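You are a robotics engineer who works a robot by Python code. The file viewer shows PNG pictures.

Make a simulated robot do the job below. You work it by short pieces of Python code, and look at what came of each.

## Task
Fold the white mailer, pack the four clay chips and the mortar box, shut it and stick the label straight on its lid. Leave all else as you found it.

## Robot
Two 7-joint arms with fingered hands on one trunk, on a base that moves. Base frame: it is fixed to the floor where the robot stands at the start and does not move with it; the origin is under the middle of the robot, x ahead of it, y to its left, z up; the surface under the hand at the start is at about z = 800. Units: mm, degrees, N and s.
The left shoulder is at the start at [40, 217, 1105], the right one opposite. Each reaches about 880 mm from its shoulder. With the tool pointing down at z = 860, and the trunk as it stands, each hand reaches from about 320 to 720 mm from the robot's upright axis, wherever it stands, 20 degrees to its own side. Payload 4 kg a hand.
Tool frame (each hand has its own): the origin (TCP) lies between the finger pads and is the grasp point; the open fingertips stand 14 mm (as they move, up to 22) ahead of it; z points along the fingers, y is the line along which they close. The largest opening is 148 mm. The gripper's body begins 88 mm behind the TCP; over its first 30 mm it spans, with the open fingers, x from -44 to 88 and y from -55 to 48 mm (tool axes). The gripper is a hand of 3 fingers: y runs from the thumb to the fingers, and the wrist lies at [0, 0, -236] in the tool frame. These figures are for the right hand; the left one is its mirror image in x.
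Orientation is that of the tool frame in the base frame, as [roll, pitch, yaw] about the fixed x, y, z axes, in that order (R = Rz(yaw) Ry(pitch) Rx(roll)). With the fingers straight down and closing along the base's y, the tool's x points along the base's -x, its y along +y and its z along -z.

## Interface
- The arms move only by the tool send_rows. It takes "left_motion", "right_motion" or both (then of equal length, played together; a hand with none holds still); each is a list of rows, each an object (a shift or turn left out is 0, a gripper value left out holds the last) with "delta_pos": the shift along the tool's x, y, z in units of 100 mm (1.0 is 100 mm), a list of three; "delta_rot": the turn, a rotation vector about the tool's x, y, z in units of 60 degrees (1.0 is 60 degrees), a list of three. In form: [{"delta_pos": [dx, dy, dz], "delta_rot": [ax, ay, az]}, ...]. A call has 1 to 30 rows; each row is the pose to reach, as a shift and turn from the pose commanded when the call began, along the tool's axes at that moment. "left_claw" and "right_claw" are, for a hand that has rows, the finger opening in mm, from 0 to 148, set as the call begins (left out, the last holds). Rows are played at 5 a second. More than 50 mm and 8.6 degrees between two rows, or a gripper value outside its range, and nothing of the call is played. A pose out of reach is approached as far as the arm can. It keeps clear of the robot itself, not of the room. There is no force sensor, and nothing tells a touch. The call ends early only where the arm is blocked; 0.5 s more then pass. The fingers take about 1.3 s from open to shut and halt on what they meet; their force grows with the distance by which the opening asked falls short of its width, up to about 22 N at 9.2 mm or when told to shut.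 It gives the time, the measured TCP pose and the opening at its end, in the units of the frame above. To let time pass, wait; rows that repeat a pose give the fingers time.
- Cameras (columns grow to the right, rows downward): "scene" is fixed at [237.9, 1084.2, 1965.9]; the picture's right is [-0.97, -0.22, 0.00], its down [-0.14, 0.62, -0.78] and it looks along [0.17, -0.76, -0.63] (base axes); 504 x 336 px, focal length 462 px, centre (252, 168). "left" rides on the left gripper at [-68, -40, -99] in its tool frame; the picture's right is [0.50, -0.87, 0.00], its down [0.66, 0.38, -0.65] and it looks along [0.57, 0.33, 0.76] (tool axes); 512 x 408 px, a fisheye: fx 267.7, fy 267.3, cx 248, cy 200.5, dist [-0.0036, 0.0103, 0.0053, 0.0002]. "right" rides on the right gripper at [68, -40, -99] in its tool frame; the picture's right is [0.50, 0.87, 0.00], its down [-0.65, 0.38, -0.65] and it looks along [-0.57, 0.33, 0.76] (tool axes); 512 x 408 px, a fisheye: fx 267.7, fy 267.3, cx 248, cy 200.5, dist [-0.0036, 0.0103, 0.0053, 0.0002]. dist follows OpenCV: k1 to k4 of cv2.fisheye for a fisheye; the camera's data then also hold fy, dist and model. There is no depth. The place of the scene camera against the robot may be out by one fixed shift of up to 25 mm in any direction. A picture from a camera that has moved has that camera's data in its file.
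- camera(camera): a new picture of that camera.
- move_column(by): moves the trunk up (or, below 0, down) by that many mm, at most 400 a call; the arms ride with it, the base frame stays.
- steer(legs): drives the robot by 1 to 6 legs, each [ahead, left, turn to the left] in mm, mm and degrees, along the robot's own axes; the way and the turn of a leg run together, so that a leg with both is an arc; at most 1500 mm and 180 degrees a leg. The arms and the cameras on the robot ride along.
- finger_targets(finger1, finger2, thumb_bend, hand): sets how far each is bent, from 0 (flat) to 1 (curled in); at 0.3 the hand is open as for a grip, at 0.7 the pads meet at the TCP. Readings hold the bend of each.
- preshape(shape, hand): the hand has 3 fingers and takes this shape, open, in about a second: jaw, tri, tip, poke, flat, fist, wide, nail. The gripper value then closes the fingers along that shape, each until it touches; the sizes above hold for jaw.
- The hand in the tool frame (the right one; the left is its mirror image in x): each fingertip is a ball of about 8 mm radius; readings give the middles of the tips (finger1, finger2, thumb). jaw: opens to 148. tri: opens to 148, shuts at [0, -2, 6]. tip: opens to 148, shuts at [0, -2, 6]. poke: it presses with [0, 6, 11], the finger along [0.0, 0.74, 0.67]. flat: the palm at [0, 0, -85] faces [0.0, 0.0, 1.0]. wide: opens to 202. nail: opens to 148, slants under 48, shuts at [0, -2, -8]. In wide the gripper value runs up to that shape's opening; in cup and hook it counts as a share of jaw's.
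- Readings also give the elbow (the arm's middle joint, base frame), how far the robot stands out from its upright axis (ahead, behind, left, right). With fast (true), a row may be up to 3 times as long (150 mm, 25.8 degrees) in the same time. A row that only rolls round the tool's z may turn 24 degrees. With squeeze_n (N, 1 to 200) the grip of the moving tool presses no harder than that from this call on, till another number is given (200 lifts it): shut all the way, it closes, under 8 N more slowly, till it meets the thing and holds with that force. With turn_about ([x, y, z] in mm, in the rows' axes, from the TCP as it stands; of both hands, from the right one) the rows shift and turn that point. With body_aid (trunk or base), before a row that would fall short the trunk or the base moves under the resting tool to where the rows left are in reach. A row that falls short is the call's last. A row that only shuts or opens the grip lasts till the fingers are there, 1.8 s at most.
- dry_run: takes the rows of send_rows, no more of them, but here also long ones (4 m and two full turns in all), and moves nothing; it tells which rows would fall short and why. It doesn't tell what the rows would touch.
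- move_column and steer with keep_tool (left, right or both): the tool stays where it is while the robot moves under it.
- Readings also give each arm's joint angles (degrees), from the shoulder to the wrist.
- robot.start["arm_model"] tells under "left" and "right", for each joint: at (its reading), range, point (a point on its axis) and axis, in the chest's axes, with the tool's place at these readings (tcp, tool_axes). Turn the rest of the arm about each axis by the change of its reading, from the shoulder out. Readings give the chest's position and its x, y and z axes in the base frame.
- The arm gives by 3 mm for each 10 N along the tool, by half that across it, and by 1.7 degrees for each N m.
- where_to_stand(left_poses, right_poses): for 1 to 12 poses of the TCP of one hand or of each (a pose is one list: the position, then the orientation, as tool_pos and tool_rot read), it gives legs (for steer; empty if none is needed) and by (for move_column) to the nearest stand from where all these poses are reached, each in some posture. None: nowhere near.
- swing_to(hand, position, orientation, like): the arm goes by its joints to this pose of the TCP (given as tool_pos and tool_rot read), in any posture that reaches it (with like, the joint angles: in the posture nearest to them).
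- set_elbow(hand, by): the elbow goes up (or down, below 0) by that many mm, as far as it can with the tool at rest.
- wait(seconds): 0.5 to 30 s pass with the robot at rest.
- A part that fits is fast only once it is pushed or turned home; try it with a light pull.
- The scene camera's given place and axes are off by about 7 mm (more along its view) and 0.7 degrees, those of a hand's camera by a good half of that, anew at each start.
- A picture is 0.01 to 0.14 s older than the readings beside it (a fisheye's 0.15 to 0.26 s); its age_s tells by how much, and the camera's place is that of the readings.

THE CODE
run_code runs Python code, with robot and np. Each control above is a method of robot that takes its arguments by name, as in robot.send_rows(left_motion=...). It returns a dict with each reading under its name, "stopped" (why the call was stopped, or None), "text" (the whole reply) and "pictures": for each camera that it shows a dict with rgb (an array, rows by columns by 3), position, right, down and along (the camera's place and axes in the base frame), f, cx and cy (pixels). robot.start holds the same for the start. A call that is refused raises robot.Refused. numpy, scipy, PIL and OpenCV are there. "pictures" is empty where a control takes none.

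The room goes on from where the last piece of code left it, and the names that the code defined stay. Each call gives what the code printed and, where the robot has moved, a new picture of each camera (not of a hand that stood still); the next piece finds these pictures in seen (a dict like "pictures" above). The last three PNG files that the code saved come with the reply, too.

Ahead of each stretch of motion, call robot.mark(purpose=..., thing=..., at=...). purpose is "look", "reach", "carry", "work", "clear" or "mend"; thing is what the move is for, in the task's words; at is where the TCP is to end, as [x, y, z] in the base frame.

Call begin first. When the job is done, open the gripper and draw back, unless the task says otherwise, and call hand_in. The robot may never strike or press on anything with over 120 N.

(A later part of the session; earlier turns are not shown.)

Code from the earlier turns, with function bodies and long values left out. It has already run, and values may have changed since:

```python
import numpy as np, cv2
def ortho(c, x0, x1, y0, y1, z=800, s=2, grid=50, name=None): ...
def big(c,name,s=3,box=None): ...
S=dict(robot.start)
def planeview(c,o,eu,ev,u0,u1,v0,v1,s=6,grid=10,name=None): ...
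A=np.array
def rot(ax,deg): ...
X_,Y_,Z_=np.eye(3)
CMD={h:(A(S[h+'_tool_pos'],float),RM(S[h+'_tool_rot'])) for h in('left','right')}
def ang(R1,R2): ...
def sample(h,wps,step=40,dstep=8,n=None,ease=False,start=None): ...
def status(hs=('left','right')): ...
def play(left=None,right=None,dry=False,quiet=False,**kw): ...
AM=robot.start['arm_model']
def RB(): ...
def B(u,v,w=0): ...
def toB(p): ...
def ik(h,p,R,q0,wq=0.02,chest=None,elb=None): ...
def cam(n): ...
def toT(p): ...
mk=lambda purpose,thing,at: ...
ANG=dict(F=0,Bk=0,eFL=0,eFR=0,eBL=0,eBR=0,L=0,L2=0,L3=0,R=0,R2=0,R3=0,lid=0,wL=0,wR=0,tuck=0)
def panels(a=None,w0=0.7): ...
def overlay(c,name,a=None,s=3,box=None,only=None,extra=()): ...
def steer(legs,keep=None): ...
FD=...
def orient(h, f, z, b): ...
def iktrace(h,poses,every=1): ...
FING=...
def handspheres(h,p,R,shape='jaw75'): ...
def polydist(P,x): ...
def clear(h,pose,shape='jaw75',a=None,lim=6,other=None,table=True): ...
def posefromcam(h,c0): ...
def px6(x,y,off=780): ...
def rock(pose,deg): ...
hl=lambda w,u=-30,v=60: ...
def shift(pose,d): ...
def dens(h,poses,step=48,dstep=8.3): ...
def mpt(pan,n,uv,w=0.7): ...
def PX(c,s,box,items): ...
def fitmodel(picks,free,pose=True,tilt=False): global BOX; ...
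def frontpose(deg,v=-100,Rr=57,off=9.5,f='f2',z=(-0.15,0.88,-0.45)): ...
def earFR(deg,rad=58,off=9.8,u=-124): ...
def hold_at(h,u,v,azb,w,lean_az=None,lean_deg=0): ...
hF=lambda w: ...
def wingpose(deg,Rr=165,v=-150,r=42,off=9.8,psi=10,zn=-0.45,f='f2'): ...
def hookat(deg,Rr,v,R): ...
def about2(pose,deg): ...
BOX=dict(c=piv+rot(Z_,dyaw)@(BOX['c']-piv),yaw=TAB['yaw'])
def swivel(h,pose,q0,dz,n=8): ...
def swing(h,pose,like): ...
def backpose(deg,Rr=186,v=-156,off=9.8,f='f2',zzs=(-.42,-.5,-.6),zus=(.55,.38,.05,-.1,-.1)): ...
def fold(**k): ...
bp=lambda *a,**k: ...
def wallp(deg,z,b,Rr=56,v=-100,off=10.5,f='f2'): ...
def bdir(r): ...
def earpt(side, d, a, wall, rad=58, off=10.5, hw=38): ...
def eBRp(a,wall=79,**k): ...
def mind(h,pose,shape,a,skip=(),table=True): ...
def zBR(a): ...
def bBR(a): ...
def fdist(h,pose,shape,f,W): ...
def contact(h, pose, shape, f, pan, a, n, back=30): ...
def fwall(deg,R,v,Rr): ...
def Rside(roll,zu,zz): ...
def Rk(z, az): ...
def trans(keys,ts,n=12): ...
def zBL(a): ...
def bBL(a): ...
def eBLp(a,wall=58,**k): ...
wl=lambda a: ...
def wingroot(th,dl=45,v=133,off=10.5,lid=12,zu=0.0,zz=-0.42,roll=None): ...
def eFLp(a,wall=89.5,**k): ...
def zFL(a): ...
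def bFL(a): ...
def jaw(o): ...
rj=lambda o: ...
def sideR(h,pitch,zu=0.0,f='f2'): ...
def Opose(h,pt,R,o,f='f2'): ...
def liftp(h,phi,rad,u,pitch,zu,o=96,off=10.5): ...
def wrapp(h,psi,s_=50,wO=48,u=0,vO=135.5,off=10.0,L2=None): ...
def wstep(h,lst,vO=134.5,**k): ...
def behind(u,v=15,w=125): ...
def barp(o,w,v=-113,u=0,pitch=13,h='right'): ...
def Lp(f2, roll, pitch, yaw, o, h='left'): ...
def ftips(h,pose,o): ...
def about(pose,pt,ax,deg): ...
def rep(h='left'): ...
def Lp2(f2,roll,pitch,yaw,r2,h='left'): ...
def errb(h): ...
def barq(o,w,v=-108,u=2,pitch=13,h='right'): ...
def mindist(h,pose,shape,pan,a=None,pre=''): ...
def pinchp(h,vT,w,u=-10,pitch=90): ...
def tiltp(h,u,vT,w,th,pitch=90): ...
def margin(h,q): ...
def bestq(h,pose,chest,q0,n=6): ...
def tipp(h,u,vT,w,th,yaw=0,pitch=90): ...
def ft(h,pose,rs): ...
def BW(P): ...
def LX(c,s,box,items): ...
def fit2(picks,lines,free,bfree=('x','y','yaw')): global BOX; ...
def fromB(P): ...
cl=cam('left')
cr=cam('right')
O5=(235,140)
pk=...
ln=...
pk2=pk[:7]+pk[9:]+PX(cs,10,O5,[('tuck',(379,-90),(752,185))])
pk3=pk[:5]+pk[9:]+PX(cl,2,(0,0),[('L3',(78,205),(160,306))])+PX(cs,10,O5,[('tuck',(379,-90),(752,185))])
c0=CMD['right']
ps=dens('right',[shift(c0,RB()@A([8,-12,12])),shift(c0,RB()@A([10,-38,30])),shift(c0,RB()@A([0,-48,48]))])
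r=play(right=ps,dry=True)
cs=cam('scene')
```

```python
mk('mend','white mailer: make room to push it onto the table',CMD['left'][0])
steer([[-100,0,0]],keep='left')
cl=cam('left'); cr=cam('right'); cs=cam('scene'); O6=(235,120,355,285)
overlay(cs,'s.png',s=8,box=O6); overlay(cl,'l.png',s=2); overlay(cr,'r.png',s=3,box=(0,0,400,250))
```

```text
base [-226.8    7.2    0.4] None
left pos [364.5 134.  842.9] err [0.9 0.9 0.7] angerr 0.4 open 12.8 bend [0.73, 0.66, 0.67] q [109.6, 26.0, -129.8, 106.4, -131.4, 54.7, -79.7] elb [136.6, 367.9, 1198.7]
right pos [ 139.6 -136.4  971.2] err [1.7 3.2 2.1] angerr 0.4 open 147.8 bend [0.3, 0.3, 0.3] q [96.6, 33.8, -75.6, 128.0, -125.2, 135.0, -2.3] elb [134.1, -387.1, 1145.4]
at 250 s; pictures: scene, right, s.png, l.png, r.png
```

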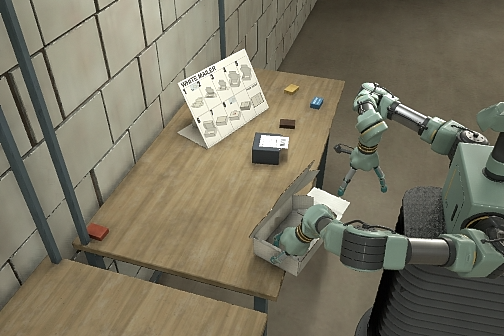

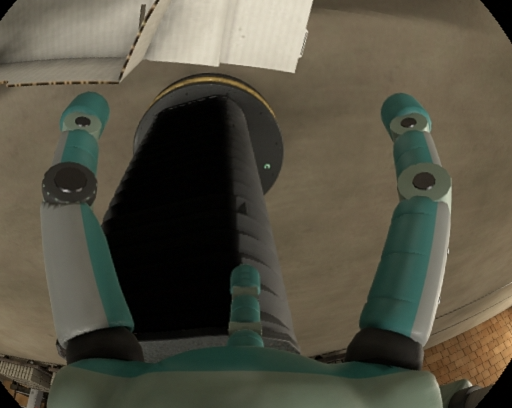

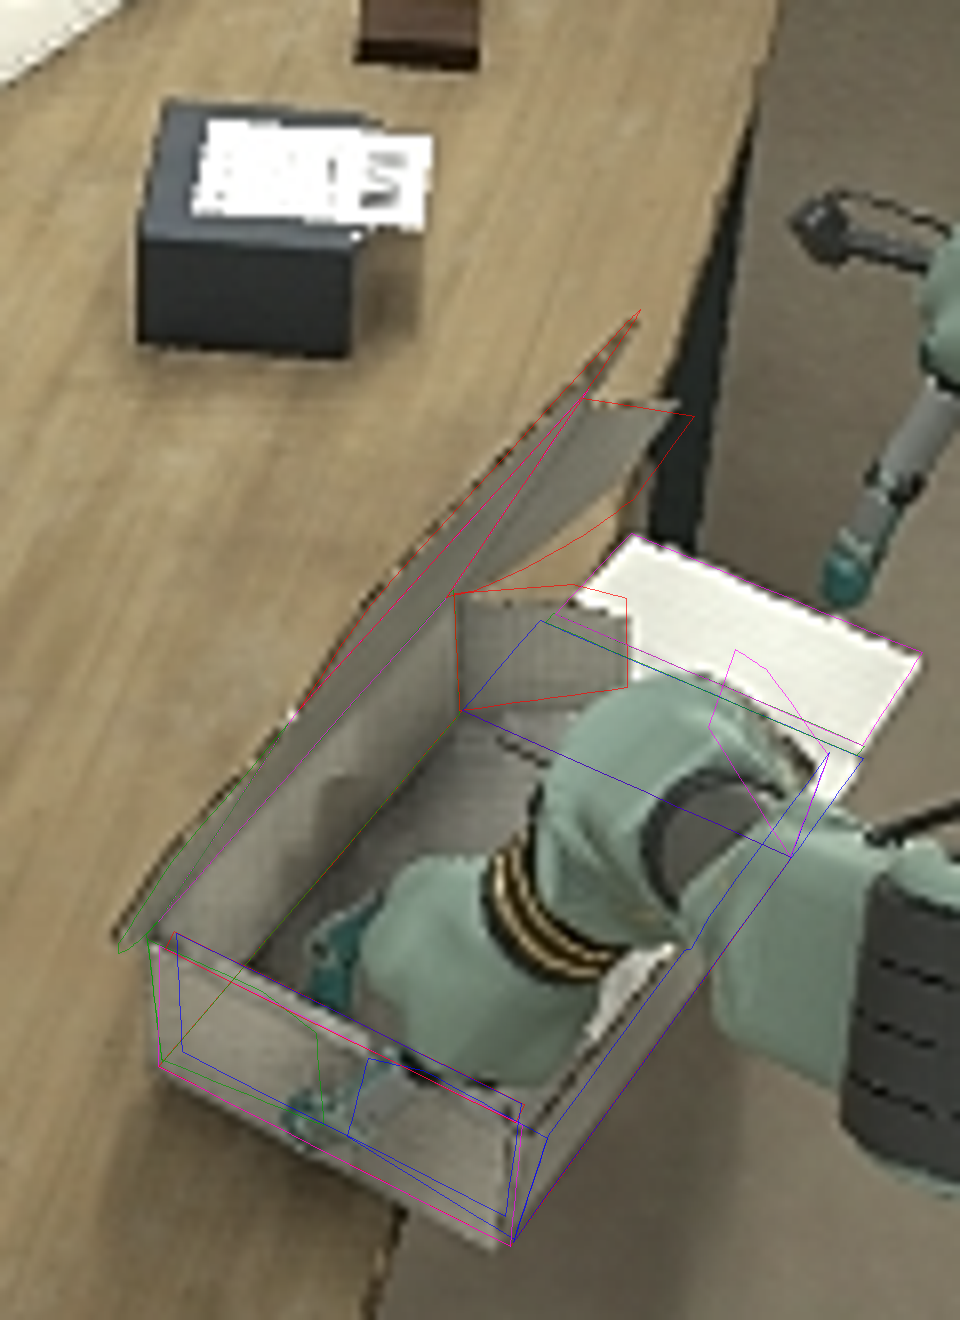

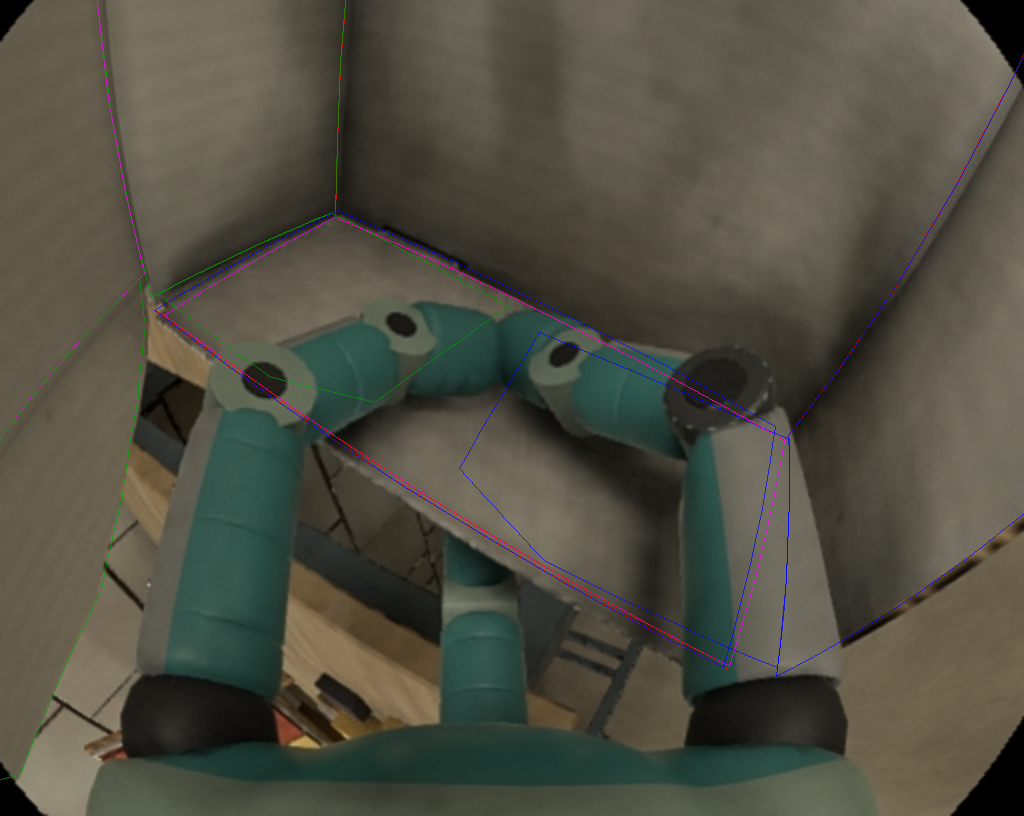

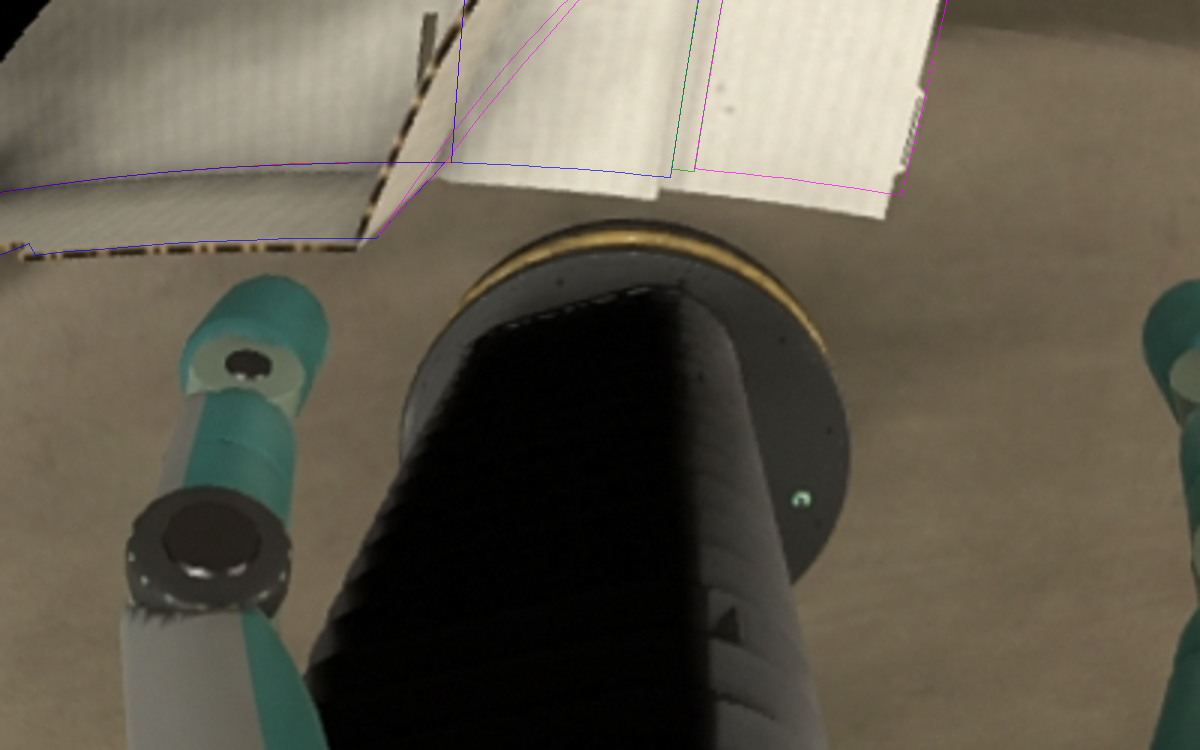

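```python
import inspect
cs=cam('scene'); cl=cam('left'); cr=cam('right')
overlay(cs,'a.png',s=7,box=(235,120,365,285))
big(cl,'b.png',2); big(cr,'c.png',2)
status(); rep('left'); rep('right')
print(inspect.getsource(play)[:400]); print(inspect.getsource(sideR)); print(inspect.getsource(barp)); print(FD, FING)
```

```text
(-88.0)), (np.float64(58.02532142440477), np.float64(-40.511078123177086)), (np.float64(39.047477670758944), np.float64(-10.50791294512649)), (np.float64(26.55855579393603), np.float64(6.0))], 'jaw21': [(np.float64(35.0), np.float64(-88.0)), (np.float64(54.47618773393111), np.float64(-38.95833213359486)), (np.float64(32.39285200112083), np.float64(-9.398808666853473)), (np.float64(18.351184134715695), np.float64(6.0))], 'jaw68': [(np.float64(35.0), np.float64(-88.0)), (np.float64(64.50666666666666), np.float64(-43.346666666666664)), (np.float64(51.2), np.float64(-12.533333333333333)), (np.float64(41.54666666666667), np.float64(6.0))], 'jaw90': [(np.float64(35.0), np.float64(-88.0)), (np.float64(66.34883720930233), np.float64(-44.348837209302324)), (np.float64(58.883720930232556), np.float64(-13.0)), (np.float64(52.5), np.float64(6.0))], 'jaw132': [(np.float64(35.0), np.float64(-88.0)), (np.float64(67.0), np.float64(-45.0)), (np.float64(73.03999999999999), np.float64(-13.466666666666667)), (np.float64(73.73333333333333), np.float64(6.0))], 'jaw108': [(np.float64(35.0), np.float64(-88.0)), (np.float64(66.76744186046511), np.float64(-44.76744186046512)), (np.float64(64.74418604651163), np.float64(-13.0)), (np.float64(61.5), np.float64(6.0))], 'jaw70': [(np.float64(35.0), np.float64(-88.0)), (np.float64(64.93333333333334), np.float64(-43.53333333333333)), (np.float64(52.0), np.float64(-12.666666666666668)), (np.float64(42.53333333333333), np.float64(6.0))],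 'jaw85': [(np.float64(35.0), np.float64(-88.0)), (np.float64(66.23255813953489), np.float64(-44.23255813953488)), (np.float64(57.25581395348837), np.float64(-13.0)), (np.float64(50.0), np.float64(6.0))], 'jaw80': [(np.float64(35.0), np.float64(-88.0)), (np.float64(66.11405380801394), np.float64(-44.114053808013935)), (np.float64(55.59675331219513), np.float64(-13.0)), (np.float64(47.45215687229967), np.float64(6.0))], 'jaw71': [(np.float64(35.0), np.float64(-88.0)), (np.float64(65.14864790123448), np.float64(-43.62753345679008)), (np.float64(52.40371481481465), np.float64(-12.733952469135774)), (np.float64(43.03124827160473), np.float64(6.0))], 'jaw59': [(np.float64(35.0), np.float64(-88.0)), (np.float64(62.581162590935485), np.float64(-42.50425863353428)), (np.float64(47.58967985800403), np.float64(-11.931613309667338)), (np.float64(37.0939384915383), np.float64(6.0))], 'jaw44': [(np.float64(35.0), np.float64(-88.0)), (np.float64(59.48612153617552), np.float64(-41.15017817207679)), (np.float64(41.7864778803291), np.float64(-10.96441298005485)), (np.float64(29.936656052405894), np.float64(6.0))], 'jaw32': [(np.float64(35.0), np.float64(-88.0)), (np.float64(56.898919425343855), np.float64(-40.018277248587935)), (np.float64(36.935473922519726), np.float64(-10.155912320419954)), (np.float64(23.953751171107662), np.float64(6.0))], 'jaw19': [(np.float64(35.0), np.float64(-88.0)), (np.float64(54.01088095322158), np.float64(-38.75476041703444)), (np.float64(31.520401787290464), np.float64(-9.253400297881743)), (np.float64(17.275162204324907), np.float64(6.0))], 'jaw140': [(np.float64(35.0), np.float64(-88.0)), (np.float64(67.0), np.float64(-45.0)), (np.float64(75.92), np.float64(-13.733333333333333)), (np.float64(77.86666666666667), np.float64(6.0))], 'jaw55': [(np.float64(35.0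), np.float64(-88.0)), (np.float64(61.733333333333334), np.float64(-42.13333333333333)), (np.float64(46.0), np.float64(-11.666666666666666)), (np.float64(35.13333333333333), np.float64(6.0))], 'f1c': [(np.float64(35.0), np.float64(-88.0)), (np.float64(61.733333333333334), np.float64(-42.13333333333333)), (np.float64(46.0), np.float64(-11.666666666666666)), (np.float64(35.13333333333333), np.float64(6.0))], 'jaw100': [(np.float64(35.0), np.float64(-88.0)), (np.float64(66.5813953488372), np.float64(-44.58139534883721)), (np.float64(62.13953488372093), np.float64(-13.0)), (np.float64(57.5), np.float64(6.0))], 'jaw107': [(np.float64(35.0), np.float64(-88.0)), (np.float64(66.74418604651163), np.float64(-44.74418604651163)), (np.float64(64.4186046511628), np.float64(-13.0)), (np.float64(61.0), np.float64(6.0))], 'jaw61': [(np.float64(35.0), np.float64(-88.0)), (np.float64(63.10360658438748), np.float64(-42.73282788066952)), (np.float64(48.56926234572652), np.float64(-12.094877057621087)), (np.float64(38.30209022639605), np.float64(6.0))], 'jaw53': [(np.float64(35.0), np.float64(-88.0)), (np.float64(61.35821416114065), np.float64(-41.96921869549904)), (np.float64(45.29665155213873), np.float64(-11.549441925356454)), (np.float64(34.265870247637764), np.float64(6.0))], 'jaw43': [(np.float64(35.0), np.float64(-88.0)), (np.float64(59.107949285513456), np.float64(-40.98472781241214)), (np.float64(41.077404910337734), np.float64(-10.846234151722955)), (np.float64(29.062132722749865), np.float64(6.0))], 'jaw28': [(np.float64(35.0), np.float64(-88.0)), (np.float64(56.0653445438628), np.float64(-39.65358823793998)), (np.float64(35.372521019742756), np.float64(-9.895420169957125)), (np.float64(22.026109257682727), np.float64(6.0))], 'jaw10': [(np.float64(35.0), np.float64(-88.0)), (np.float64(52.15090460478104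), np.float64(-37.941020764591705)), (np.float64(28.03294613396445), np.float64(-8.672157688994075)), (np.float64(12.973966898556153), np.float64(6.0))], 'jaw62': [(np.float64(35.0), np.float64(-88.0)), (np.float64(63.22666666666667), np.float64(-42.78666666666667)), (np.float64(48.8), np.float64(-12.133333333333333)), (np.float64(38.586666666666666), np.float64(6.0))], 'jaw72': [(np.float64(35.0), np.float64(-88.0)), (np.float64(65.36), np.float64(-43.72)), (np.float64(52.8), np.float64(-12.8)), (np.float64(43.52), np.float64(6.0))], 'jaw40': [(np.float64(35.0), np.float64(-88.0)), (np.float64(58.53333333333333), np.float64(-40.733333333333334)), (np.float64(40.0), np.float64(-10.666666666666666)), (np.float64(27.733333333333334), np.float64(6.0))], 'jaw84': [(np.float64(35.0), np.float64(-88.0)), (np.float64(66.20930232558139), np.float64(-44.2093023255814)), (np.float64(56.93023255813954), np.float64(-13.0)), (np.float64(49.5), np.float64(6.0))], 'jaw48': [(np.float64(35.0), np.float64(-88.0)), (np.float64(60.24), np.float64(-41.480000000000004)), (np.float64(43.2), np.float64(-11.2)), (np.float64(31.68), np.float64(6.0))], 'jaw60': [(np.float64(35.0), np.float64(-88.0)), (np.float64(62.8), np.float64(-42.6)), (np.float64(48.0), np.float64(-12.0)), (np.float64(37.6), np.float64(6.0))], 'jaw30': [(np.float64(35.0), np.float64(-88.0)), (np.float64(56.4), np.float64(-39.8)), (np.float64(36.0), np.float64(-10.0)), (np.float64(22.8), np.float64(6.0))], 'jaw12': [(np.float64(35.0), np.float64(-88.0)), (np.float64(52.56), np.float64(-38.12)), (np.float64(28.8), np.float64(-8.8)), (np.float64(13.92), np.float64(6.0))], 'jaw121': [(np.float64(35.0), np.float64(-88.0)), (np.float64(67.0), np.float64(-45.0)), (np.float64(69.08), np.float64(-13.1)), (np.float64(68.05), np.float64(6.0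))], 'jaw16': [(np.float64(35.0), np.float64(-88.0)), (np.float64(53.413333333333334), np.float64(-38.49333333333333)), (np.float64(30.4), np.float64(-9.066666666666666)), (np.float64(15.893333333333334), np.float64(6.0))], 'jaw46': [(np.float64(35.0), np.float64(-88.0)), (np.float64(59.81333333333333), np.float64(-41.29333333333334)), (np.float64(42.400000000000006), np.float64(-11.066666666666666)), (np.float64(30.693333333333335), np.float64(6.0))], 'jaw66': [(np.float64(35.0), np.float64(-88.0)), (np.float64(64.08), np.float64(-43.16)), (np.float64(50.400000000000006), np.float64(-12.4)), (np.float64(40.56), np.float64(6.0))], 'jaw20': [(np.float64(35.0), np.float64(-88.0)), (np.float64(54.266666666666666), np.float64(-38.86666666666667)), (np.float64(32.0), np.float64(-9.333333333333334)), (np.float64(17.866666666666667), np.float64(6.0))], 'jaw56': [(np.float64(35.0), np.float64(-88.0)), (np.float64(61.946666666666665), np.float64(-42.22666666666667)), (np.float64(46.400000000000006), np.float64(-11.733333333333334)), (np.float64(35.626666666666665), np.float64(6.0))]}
at 250 s; pictures: a.png, b.png, c.png
```

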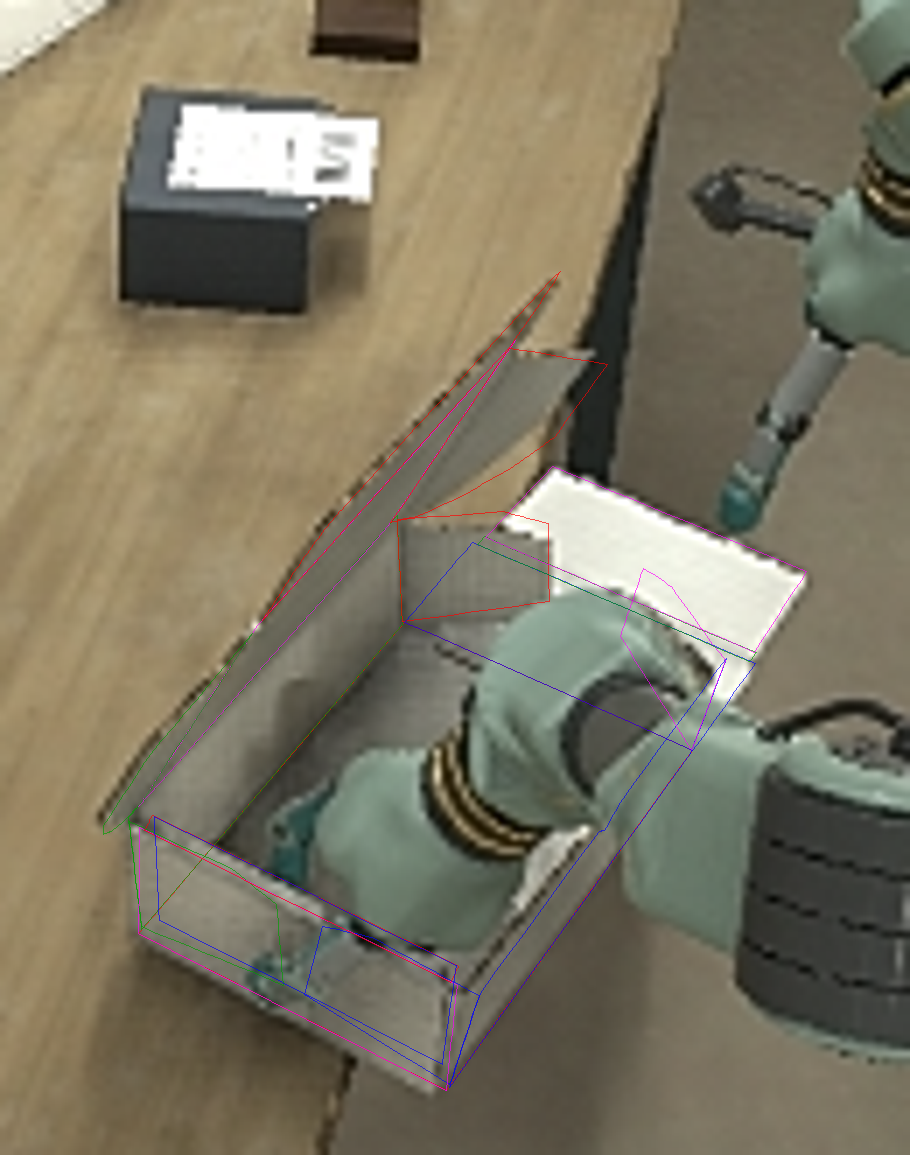

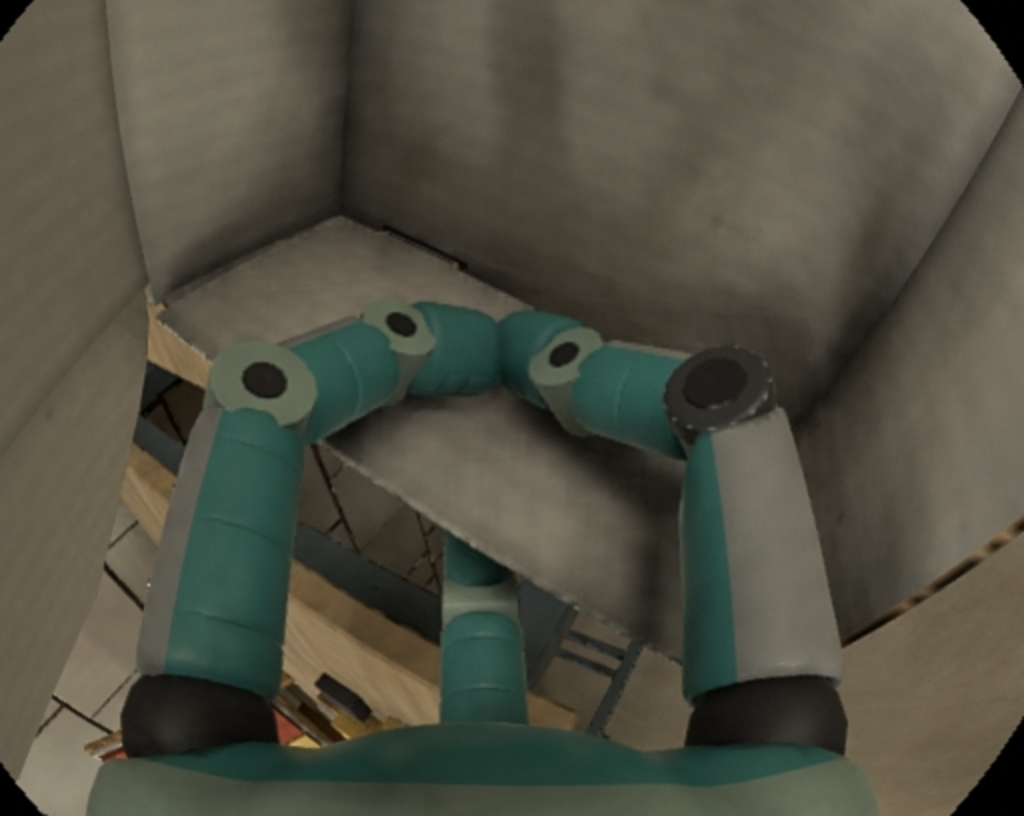

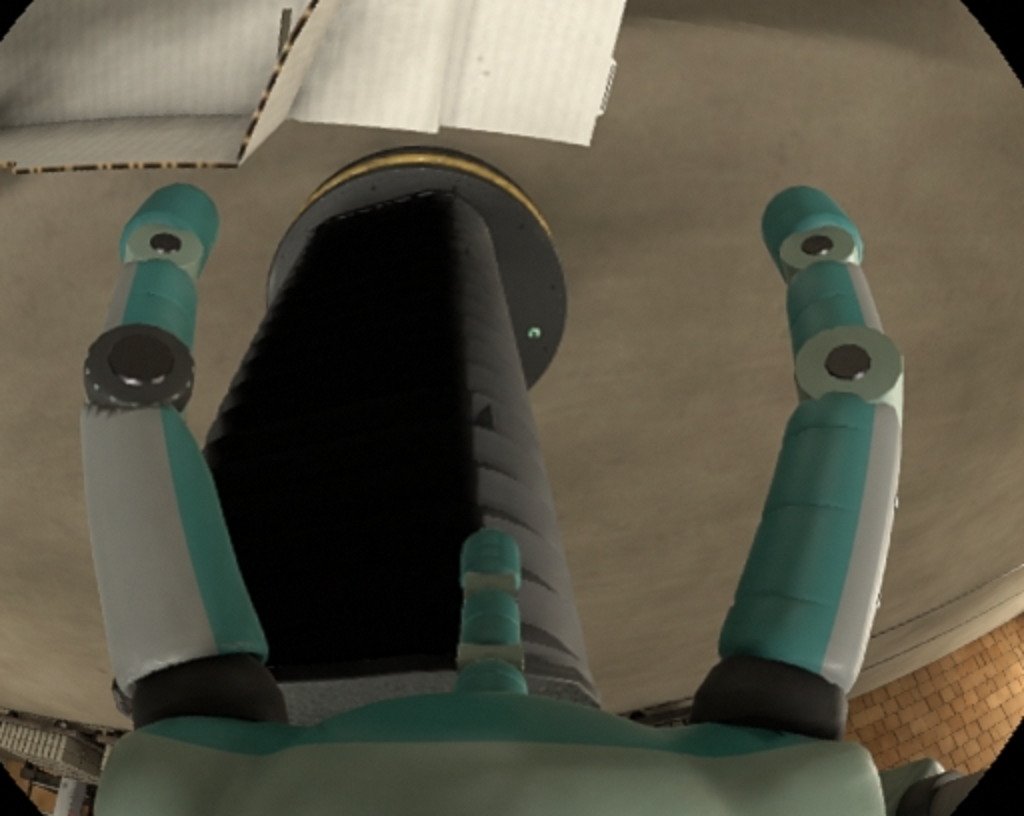

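```python
status(); rep('left'); rep('right')
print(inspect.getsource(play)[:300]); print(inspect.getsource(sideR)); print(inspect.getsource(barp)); print(FD)
print({k:np.round(A(FING[k],float),0).tolist() for k in FING if not k[3:].isdigit() or k in('jaw75','jaw118','jaw148')})
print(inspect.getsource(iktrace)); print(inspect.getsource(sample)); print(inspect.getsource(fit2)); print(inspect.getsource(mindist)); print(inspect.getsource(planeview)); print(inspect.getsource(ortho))
print(S.keys())
```

```text
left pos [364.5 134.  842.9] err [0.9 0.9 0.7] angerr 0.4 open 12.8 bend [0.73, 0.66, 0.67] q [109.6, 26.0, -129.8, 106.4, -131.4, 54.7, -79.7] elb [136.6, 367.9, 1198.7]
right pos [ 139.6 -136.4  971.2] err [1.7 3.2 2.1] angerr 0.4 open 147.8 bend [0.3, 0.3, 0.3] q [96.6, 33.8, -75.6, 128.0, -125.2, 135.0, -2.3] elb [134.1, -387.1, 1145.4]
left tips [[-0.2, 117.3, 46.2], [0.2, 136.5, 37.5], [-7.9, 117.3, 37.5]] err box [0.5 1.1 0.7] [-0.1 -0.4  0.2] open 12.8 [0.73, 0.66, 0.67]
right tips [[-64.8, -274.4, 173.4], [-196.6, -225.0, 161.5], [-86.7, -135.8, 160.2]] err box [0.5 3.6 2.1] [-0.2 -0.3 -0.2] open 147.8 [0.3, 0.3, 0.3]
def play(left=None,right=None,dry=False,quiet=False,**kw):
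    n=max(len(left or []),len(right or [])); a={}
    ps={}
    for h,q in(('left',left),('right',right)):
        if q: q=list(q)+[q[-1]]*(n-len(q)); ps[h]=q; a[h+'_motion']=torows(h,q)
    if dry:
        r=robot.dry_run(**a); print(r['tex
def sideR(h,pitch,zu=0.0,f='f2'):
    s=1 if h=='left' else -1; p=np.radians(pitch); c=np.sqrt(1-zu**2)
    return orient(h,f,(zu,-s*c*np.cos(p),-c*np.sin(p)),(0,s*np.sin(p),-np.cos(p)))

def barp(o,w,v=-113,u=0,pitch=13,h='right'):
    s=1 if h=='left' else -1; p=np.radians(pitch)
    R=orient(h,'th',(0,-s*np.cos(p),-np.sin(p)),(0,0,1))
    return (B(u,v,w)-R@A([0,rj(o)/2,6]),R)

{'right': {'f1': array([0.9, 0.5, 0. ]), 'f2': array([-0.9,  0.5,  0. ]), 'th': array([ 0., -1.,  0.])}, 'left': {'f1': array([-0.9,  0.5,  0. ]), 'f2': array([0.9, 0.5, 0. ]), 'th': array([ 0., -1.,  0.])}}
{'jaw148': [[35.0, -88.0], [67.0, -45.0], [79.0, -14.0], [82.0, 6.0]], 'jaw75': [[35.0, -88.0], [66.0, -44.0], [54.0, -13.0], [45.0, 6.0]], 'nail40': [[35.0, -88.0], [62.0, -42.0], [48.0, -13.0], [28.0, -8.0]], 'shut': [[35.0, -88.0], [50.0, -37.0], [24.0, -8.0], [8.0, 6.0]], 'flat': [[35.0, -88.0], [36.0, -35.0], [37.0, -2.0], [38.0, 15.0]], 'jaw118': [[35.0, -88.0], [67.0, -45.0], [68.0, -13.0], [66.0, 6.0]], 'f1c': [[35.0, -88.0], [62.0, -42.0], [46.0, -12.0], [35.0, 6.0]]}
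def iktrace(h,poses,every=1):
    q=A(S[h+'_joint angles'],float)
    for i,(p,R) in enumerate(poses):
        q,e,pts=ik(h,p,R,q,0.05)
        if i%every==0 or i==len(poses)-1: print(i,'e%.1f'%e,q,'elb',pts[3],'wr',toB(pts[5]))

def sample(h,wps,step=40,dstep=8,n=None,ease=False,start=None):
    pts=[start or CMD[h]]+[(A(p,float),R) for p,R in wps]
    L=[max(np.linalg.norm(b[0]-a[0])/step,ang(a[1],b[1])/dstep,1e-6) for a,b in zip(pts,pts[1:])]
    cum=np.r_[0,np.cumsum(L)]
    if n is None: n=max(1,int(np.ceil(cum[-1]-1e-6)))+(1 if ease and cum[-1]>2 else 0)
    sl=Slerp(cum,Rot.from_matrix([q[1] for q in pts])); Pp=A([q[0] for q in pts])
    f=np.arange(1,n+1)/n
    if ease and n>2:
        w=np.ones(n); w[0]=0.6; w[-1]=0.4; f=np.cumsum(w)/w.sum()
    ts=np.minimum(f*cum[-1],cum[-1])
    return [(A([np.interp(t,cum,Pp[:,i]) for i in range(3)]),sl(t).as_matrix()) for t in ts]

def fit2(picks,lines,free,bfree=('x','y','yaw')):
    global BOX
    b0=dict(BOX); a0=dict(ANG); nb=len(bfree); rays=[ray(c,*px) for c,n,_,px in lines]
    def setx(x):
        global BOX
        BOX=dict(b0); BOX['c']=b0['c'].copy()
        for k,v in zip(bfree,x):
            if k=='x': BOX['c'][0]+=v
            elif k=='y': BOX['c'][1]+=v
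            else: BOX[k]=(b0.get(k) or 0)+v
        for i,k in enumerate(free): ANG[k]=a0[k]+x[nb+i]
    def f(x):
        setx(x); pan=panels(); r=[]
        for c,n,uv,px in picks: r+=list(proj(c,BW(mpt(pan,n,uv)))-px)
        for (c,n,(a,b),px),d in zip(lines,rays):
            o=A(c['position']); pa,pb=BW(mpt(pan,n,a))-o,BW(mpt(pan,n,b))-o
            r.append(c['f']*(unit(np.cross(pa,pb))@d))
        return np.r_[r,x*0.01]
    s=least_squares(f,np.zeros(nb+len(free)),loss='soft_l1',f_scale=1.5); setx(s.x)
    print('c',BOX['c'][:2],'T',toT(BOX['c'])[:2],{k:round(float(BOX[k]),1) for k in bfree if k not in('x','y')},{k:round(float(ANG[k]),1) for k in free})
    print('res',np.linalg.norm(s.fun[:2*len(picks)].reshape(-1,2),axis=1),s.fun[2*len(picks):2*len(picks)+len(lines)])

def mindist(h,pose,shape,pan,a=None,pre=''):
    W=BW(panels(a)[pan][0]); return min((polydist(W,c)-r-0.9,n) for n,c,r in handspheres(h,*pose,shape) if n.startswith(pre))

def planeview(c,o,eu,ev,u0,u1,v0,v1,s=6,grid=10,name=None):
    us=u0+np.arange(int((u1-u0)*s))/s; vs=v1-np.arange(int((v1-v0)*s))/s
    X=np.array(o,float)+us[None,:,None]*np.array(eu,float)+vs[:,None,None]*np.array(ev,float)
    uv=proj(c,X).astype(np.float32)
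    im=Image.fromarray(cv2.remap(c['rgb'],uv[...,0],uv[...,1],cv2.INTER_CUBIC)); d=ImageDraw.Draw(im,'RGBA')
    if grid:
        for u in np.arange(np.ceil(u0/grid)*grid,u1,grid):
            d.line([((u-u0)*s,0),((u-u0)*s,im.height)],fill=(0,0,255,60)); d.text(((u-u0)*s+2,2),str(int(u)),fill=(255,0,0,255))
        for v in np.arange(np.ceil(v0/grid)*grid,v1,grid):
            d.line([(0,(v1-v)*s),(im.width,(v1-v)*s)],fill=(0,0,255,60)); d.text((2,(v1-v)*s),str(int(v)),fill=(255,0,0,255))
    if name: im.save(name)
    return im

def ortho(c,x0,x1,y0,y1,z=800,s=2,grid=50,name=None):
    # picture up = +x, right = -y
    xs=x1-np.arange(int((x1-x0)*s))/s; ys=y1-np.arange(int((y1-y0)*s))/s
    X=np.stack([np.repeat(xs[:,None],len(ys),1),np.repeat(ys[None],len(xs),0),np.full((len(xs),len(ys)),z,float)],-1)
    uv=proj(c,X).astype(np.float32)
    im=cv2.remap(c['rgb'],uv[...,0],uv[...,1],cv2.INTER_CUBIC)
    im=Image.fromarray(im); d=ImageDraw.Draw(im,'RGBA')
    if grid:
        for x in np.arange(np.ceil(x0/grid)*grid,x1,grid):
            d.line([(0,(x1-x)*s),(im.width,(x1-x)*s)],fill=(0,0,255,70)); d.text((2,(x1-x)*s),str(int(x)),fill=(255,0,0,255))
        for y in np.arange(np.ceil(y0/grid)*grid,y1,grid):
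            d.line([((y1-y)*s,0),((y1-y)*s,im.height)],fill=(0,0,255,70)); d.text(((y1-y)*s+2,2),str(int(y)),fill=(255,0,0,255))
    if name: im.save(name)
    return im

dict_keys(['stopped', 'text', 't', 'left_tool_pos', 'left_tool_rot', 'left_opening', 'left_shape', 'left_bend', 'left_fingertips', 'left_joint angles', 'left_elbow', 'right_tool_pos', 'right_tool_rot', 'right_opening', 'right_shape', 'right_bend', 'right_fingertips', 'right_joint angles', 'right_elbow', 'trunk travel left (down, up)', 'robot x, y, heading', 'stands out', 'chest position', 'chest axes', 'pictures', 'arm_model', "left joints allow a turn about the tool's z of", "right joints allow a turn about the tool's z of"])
at 250 s; pictures: none, as the robot has not moved
```

```python
np.set_printoptions(precision=1,suppress=True,linewidth=200)
print(AM['right']['range'])
import copy
ANG.update(F=82.5,Bk=86,lid=26,wR=30,eFR=87,eBR=56,L2=57,L3=122)
B0=copy.deepcopy(BOX)
def setbox(c,yaw):
    global BOX
    BOX={'c':A([c[0],c[1],800.]),'yaw':yaw,'roll':0,'tilt':0}
def zdir(a,az): 
    a,az=np.radians([a,az]); return A([np.cos(a)*np.cos(az),np.cos(a)*np.sin(az),-np.sin(a)])
def lidpt(lid,r,v,off,Bk=None):
    a={'lid':lid}
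    if Bk is not None: a['Bk']=Bk
    R,t=panels(a)['lid'][1]; return R@A([154.5+r,v,0.7+off])+t
def tipose(h,pt,z,f,b):
    R=orient(h,f,z,b); return (B(*pt)-R@(Z_*6),R)
lsp=lambda: handspheres('left',*CMD['left'],jaw(12))
for roll in (-60,-30,0,30,60,90):
    z=zdir(35,20); R=orient('right','f2',z,(0,0,-1))@rot(Z_,roll)
    pt=lidpt(26,140,10,14)
    P=(B(*pt)-R@(Z_*6),R)
    q,e,pts=ik('right',*P,S['right_joint angles'],0.02)
    print(roll,'ang from now %.0f'%ang(R,CMD['right'][1]),q,'e%.1f'%e,'elb',pts[3],clear('right',P,'shut',other=lsp(),lim=10), 'cam',toB(P[0]+R@A([74,-43,-108.])))
```

```text
[[-66.0, 170.0], [-23.0, 147.0], [-147.0, 147.0], [2.0, 144.0], [-164.0, 164.0], [-164.0, 164.0], [-172.0, 172.0]]
-60 ang from now 85 [ 112.     9.7 -108.7  113.6 -161.   101.9  -39.1] e0.0 elb [ 155.9 -239.3 1230.8] f11/tuck:-10 f12/tuck:-8 f10/tuck:-7 f12/lid:-6 f1tip/lid:-2 f2tip/lid:6 f1tip/tuck:6 f11/lid:7 f22/lid:8 cam/o_wrist:9 cam [-68.6  56.2 297.9]
-30 ang from now 65 [ 111.9    9.7 -108.7  113.6 -161.   101.9   -9.2] e0.0 elb [ 155.9 -239.3 1230.8] f10/tuck:-9 f12/tuck:-9 f11/tuck:-9 f12/lid:-7 f1tip/lid:-2 f11/lid:2 f1tip/tuck:6 thtip/lid:7 f2tip/lid:9 cam [-40.9  33.  323.6]
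0 ang from now 55 [ 111.9    9.7 -108.7  113.6 -161.   101.9   20.8] e0.0 elb [ 156.  -239.3 1230.8] f11/tuck:-9 f12/lid:-5 f12/tuck:-4 f11/lid:-4 f10/tuck:-1 f1tip/lid:-1 thtip/lid:4 th2/lid:5 th2/tuck:7 f1tip/tuck:9 thtip/tuck:10 cam [-20.1  -4.9 333.1]
30 ang from now 58 [ 111.9    9.7 -108.7  113.6 -161.   101.9   50.8] e0.0 elb [ 156.  -239.3 1230.8] th1/tuck:-2 th2/tuck:-1 th2/lid:-1 thtip/lid:0 f1tip/lid:2 f12/lid:3 f11/lid:5 f11/tuck:5 th0/tuck:5 f12/tuck:7 thtip/tuck:7 th1/lid:8 cam [-11.5 -47.4 323.8]
60 ang from now 74 [ 111.9    9.7 -108.7  113.6 -161.   101.9   80.8] e0.1 elb [ 156.  -239.3 1230.7] th1/tuck:-10 th2/tuck:-8 th0/tuck:-7 th2/lid:-6 thtip/lid:-2 f1tip/lid:6 thtip/tuck:6 cam/tuck:6 th1/lid:7 f12/lid:8 cam [-17.6 -83.  298.2]
90 ang from now 96 [ 111.9    9.7 -108.7  113.6 -161.   101.9  110.8] e0.1 elb [ 156.  -239.3 1230.7] th0/tuck:-9 th2/tuck:-9 th1/tuck:-9 th2/lid:-7 thtip/lid:-2 th1/lid:2 thtip/tuck:6 f2tip/lid:7 f1tip/lid:9 cam [ -36.7 -102.3  263.2]
at 250 s; pictures: none, as the robot has not moved
```

```python
BOX=copy.deepcopy(B0)
R0=orient('right','th',(0,0,-1),(np.cos(np.radians(66)),np.sin(np.radians(66)),0))
print(ang(R0,CMD['right'][1]))
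Rb=RB().T@R0
def thp(u,v,w): 
    R=RB()@Rb; return Opose('right',(u,v,w),R,148,'th')
P1=thp(-112,-85,105); P2=thp(-104,-72,45); P3=thp(-99.5,-70,42)
for P in sample('right',[P1,P2,P3]): print(toB(P[0]),clear('right',P,'jaw148',other=lsp(),lim=15))
pin=B(-3,127,0); L0=CMD['left']
def boxat(f):
    yaw=-21+9*f; p=pin+f*A([53,0,0]); c=p-rot(Z_,yaw)@A([-3,127,0.]); setbox(c,yaw)
Rr=[];Ll=[]
for f in (0.15,0.4,0.65,0.87,1.0):
    boxat(f); Rr.append(thp(-99.5,-70,42)); Ll.append(shift(L0,(53*f,0,0)))
print(BOX,toT(BOX['c']))
B1=copy.deepcopy(BOX); BOX=copy.deepcopy(B0)
app=sample('right',[P1,P2,P3],ease=True)
play(left=[L0]*len(app)+Ll,right=app+Rr,dry=True)
iktrace('right',app+Rr,3)
```

```text
6.357471197883484
[-129.7 -189.6  143. ] 
[-142.4 -165.   116.8] 
[-141.3 -153.3   82.3] thtip/F:8 th2/F:10
[-132.7 -144.5   48. ] th1/F:0 th2/F:1 thtip/F:2
{'c': array([396.2,  13.3, 800. ]), 'yaw': -12.0, 'roll': 0, 'tilt': 0} [-199.5   22.2    0. ]
every row is in reach
left fingertips at the last pose, as now bent (base frame): [[418.0, 127.0, 846.0], [426.0, 145.0, 837.0], [411.0, 130.0, 838.0]]
right fingertips at the last pose, as now bent (base frame): [[270.0, -172.0, 843.0], [156.0, -88.0, 842.0], [286.0, -31.0, 842.0]]
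0 e0.0 [  93.1   32.9  -75.3  127.8 -126.8  132.9    0.1] elb [ 136.  -380.1 1128.3] wr [-132.5 -185.6  388.5]
3 e0.0 [  79.8   27.   -79.2  125.8 -137.6  124.7    9.1] elb [ 148.7 -345.9 1048.8] wr [-138.4 -148.5  295.8]
6 e0.0 [  80.2   29.   -81.3  118.  -136.9  120.3   -1.5] elb [ 144.2 -356.9 1051. ] wr [ -95.6 -144.5  283.6]
9 e0.0 [  82.4   30.   -83.2  107.1 -134.3  116.4  -16.3] elb [ 143.1 -363.1 1063.4] wr [ -39.1 -142.5  283.6]
at 250 s; pictures: scene
```

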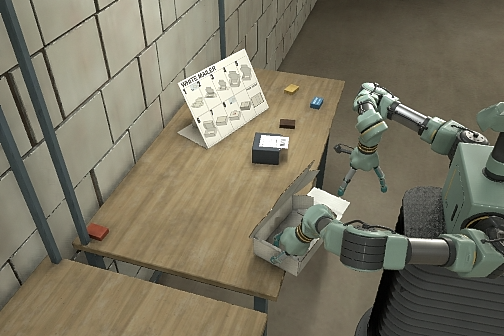

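```python
mk('reach','front wall of the white mailer',P3[0])
r=play(right=app,quiet=True)
mk('work','white mailer: slide it onto the table',Rr[-1][0])
r=play(left=Ll,right=Rr)
BOX=copy.deepcopy(B1); rep('left'); rep('right')
cs=cam('scene'); cl=cam('left'); cr=cam('right')
overlay(cs,'a.png',s=7,box=(225,120,355,285))
overlay(cl,'b.png',s=2); overlay(cr,'c.png',s=2)
```

```text
["left joints allow a turn about the tool's z of: [90.0, -300.0]", "right joints allow a turn about the tool's z of: [210.0, -170.0]"]
left pos [416.4 134.6 842.1] err [-0.2  1.5 -0.1] angerr 0.4 open 12.8 bend [0.73, 0.65, 0.67] q [105.3, 24.2, -125.8, 93.1, -123.4, 53.1, -92.4] elb [148.6, 356.6, 1177.6]
right pos [237.9 -97.3 847. ] err [ 1.5  3.2 -1. ] angerr 0.4 open 146.7 bend [0.3, 0.3, 0.31] q [83.0, 29.7, -84.0, 107.9, -133.9, 115.9, -14.7] elb [145.5, -361.5, 1068.4]
left tips [[-3.3, 117.5, 44.0], [-0.9, 137.1, 34.6], [-10.6, 118.6, 36.7]] err box [-0.5  1.4 -0.1] [ 0.  -0.3  0.4] open 12.8 [0.73, 0.65, 0.67]
right tips [[-83.8, -207.5, 41.7], [-212.9, -150.2, 40.2], [-98.6, -66.3, 41.7]] err box [ 0.8  3.4 -1. ] [-0.4 -0.  -0. ] open 146.7 [0.3, 0.3, 0.31]
at 254 s; pictures: scene, right, left, a.png, b.png, c.png
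```

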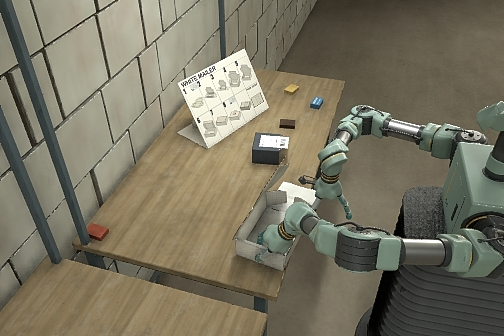

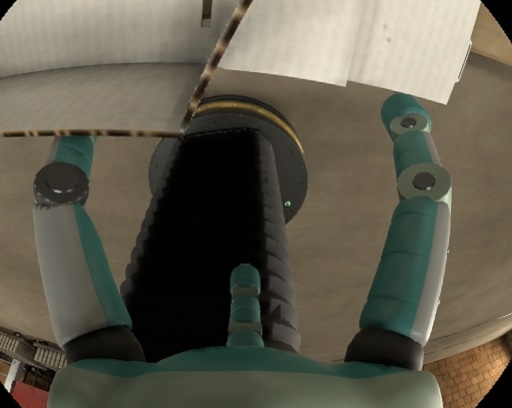

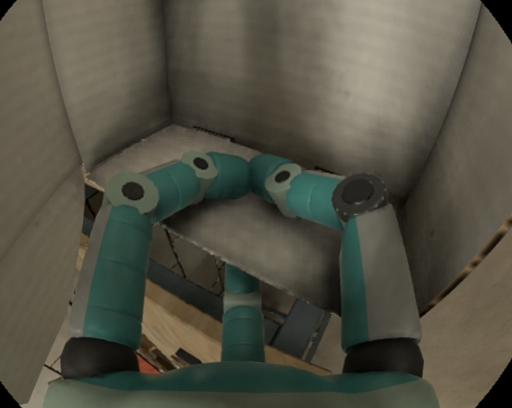

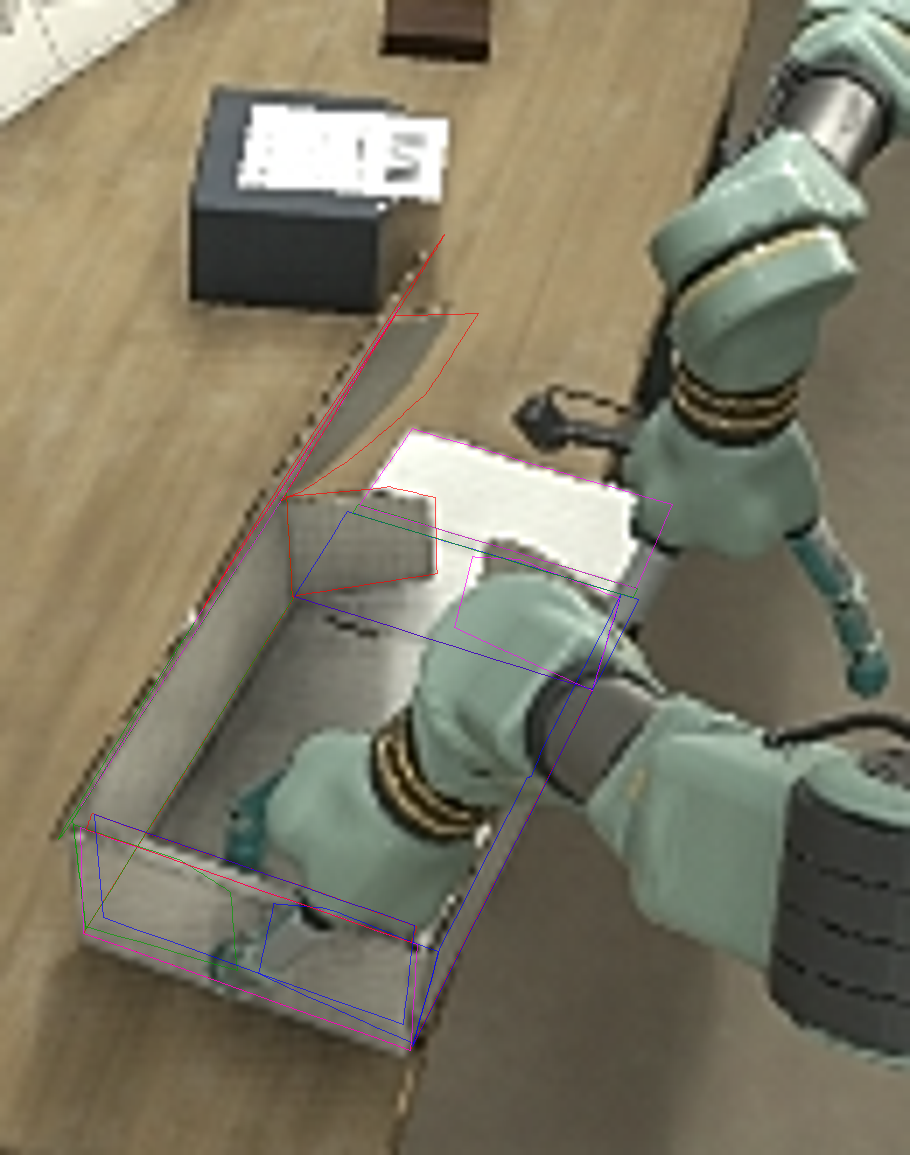

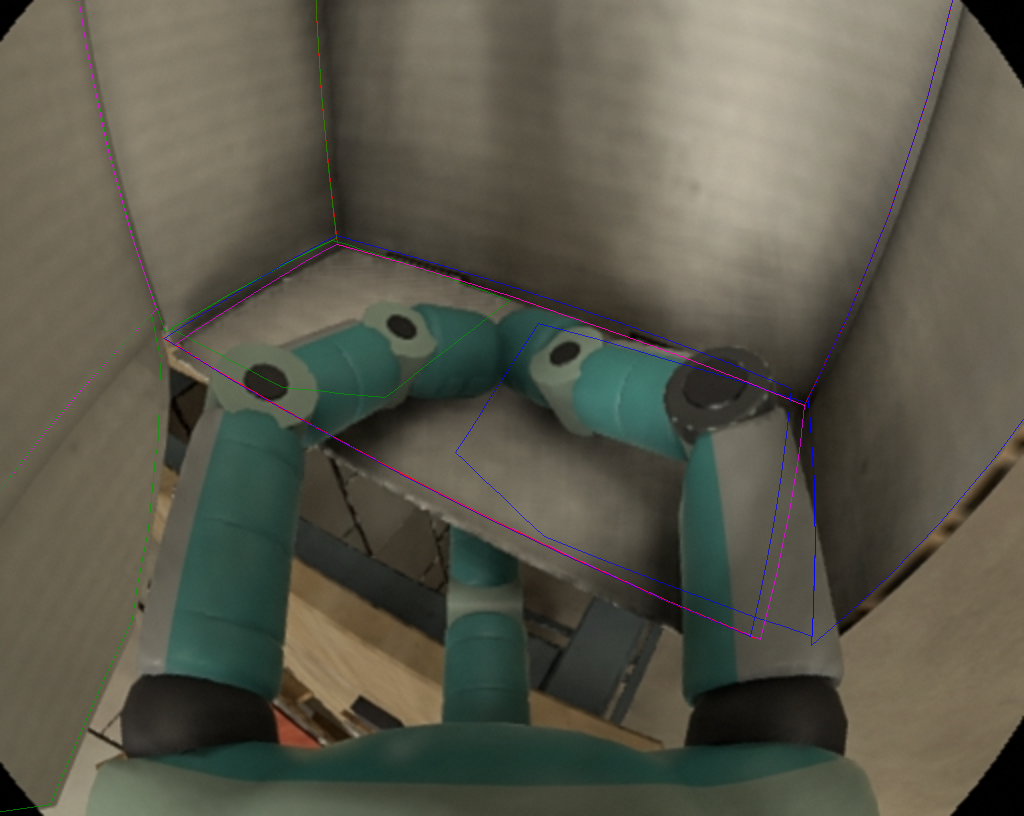

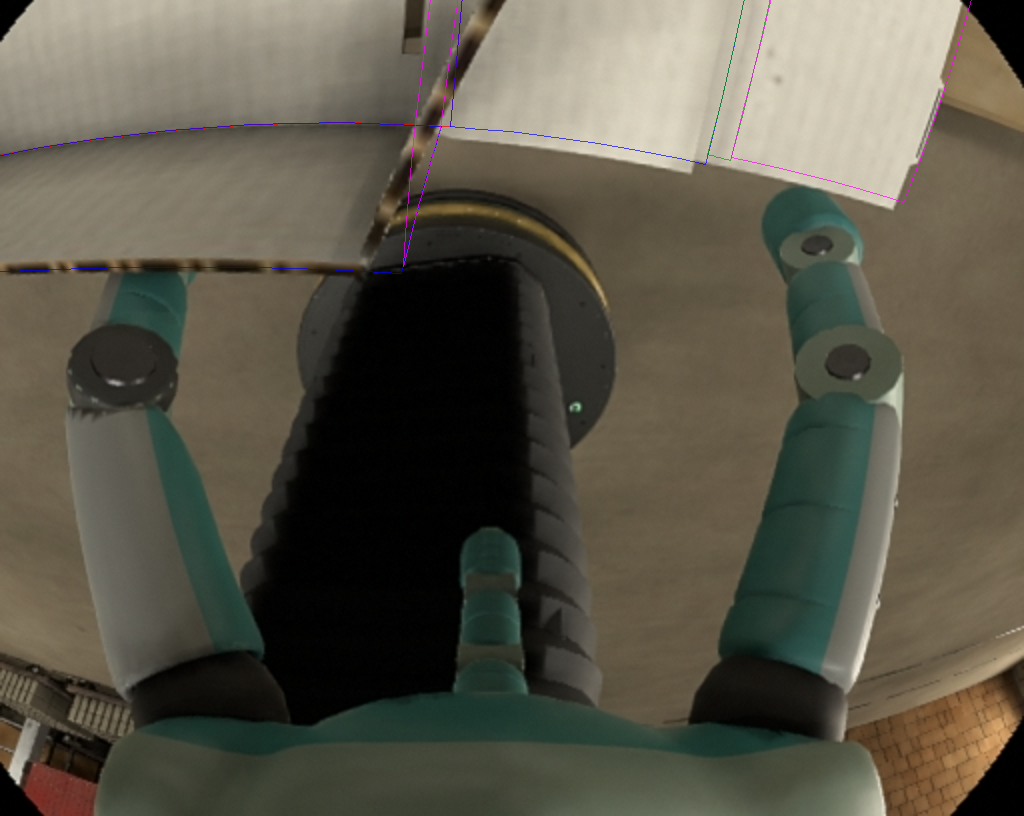

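```python
px=lambda x,y,s=2,o=(0,0): A([x/s+o[0]-0.5,y/s+o[1]-0.5])
picks=[(cr,'F',(-154,-122.5),px(366,270)),(cr,'R',(-82,-197.5),px(692,172)),(cr,'R3',(-75.3,-275.5),px(893,209)),
       (cs,'R3',(75.3,-275.5),px(411,429,7,(225,120))),(cs,'base',(82,125),px(85,934,7,(225,120))),(cs,'base',(-82,125),px(410,1050,7,(225,120))),
       (cl,'Bk',(154.5,122.5),px(160,338))]
lines=[(cr,'F',((-154,-122.5),(-154,122.5)),px(100,267)),(cr,'F',((-82,-122.5),(-82,122.5)),px(200,126)),
       (cl,'F',((-154,-122.5),(-154,122.5)),px(1000,465)),(cl,'Bk',((154.5,-122.5),(154.5,122.5)),px(80,60)),(cl,'Bk',((82,-122.5),(82,122.5)),px(318,60)),(cl,'F',((-82,-122.5),(-82,122.5)),px(930,80))]
fit2(picks,lines,['F','Bk'])
overlay(cs,'a.png',s=7,box=(225,120,355,285))
overlay(cl,'b.png',s=2); overlay(cr,'c.png',s=2)
```

```text
c [397.2  18.1] T [-198.9   27.1] {'yaw': -12.2} {'F': 82.7, 'Bk': 80.2}
res [2.  4.9 3.6 0.8 1.3 1.4 0.7] [ 0.6  1.2 -5.1  0.8  0.5  0.9]
at 254 s; pictures: a.png, b.png, c.png
```

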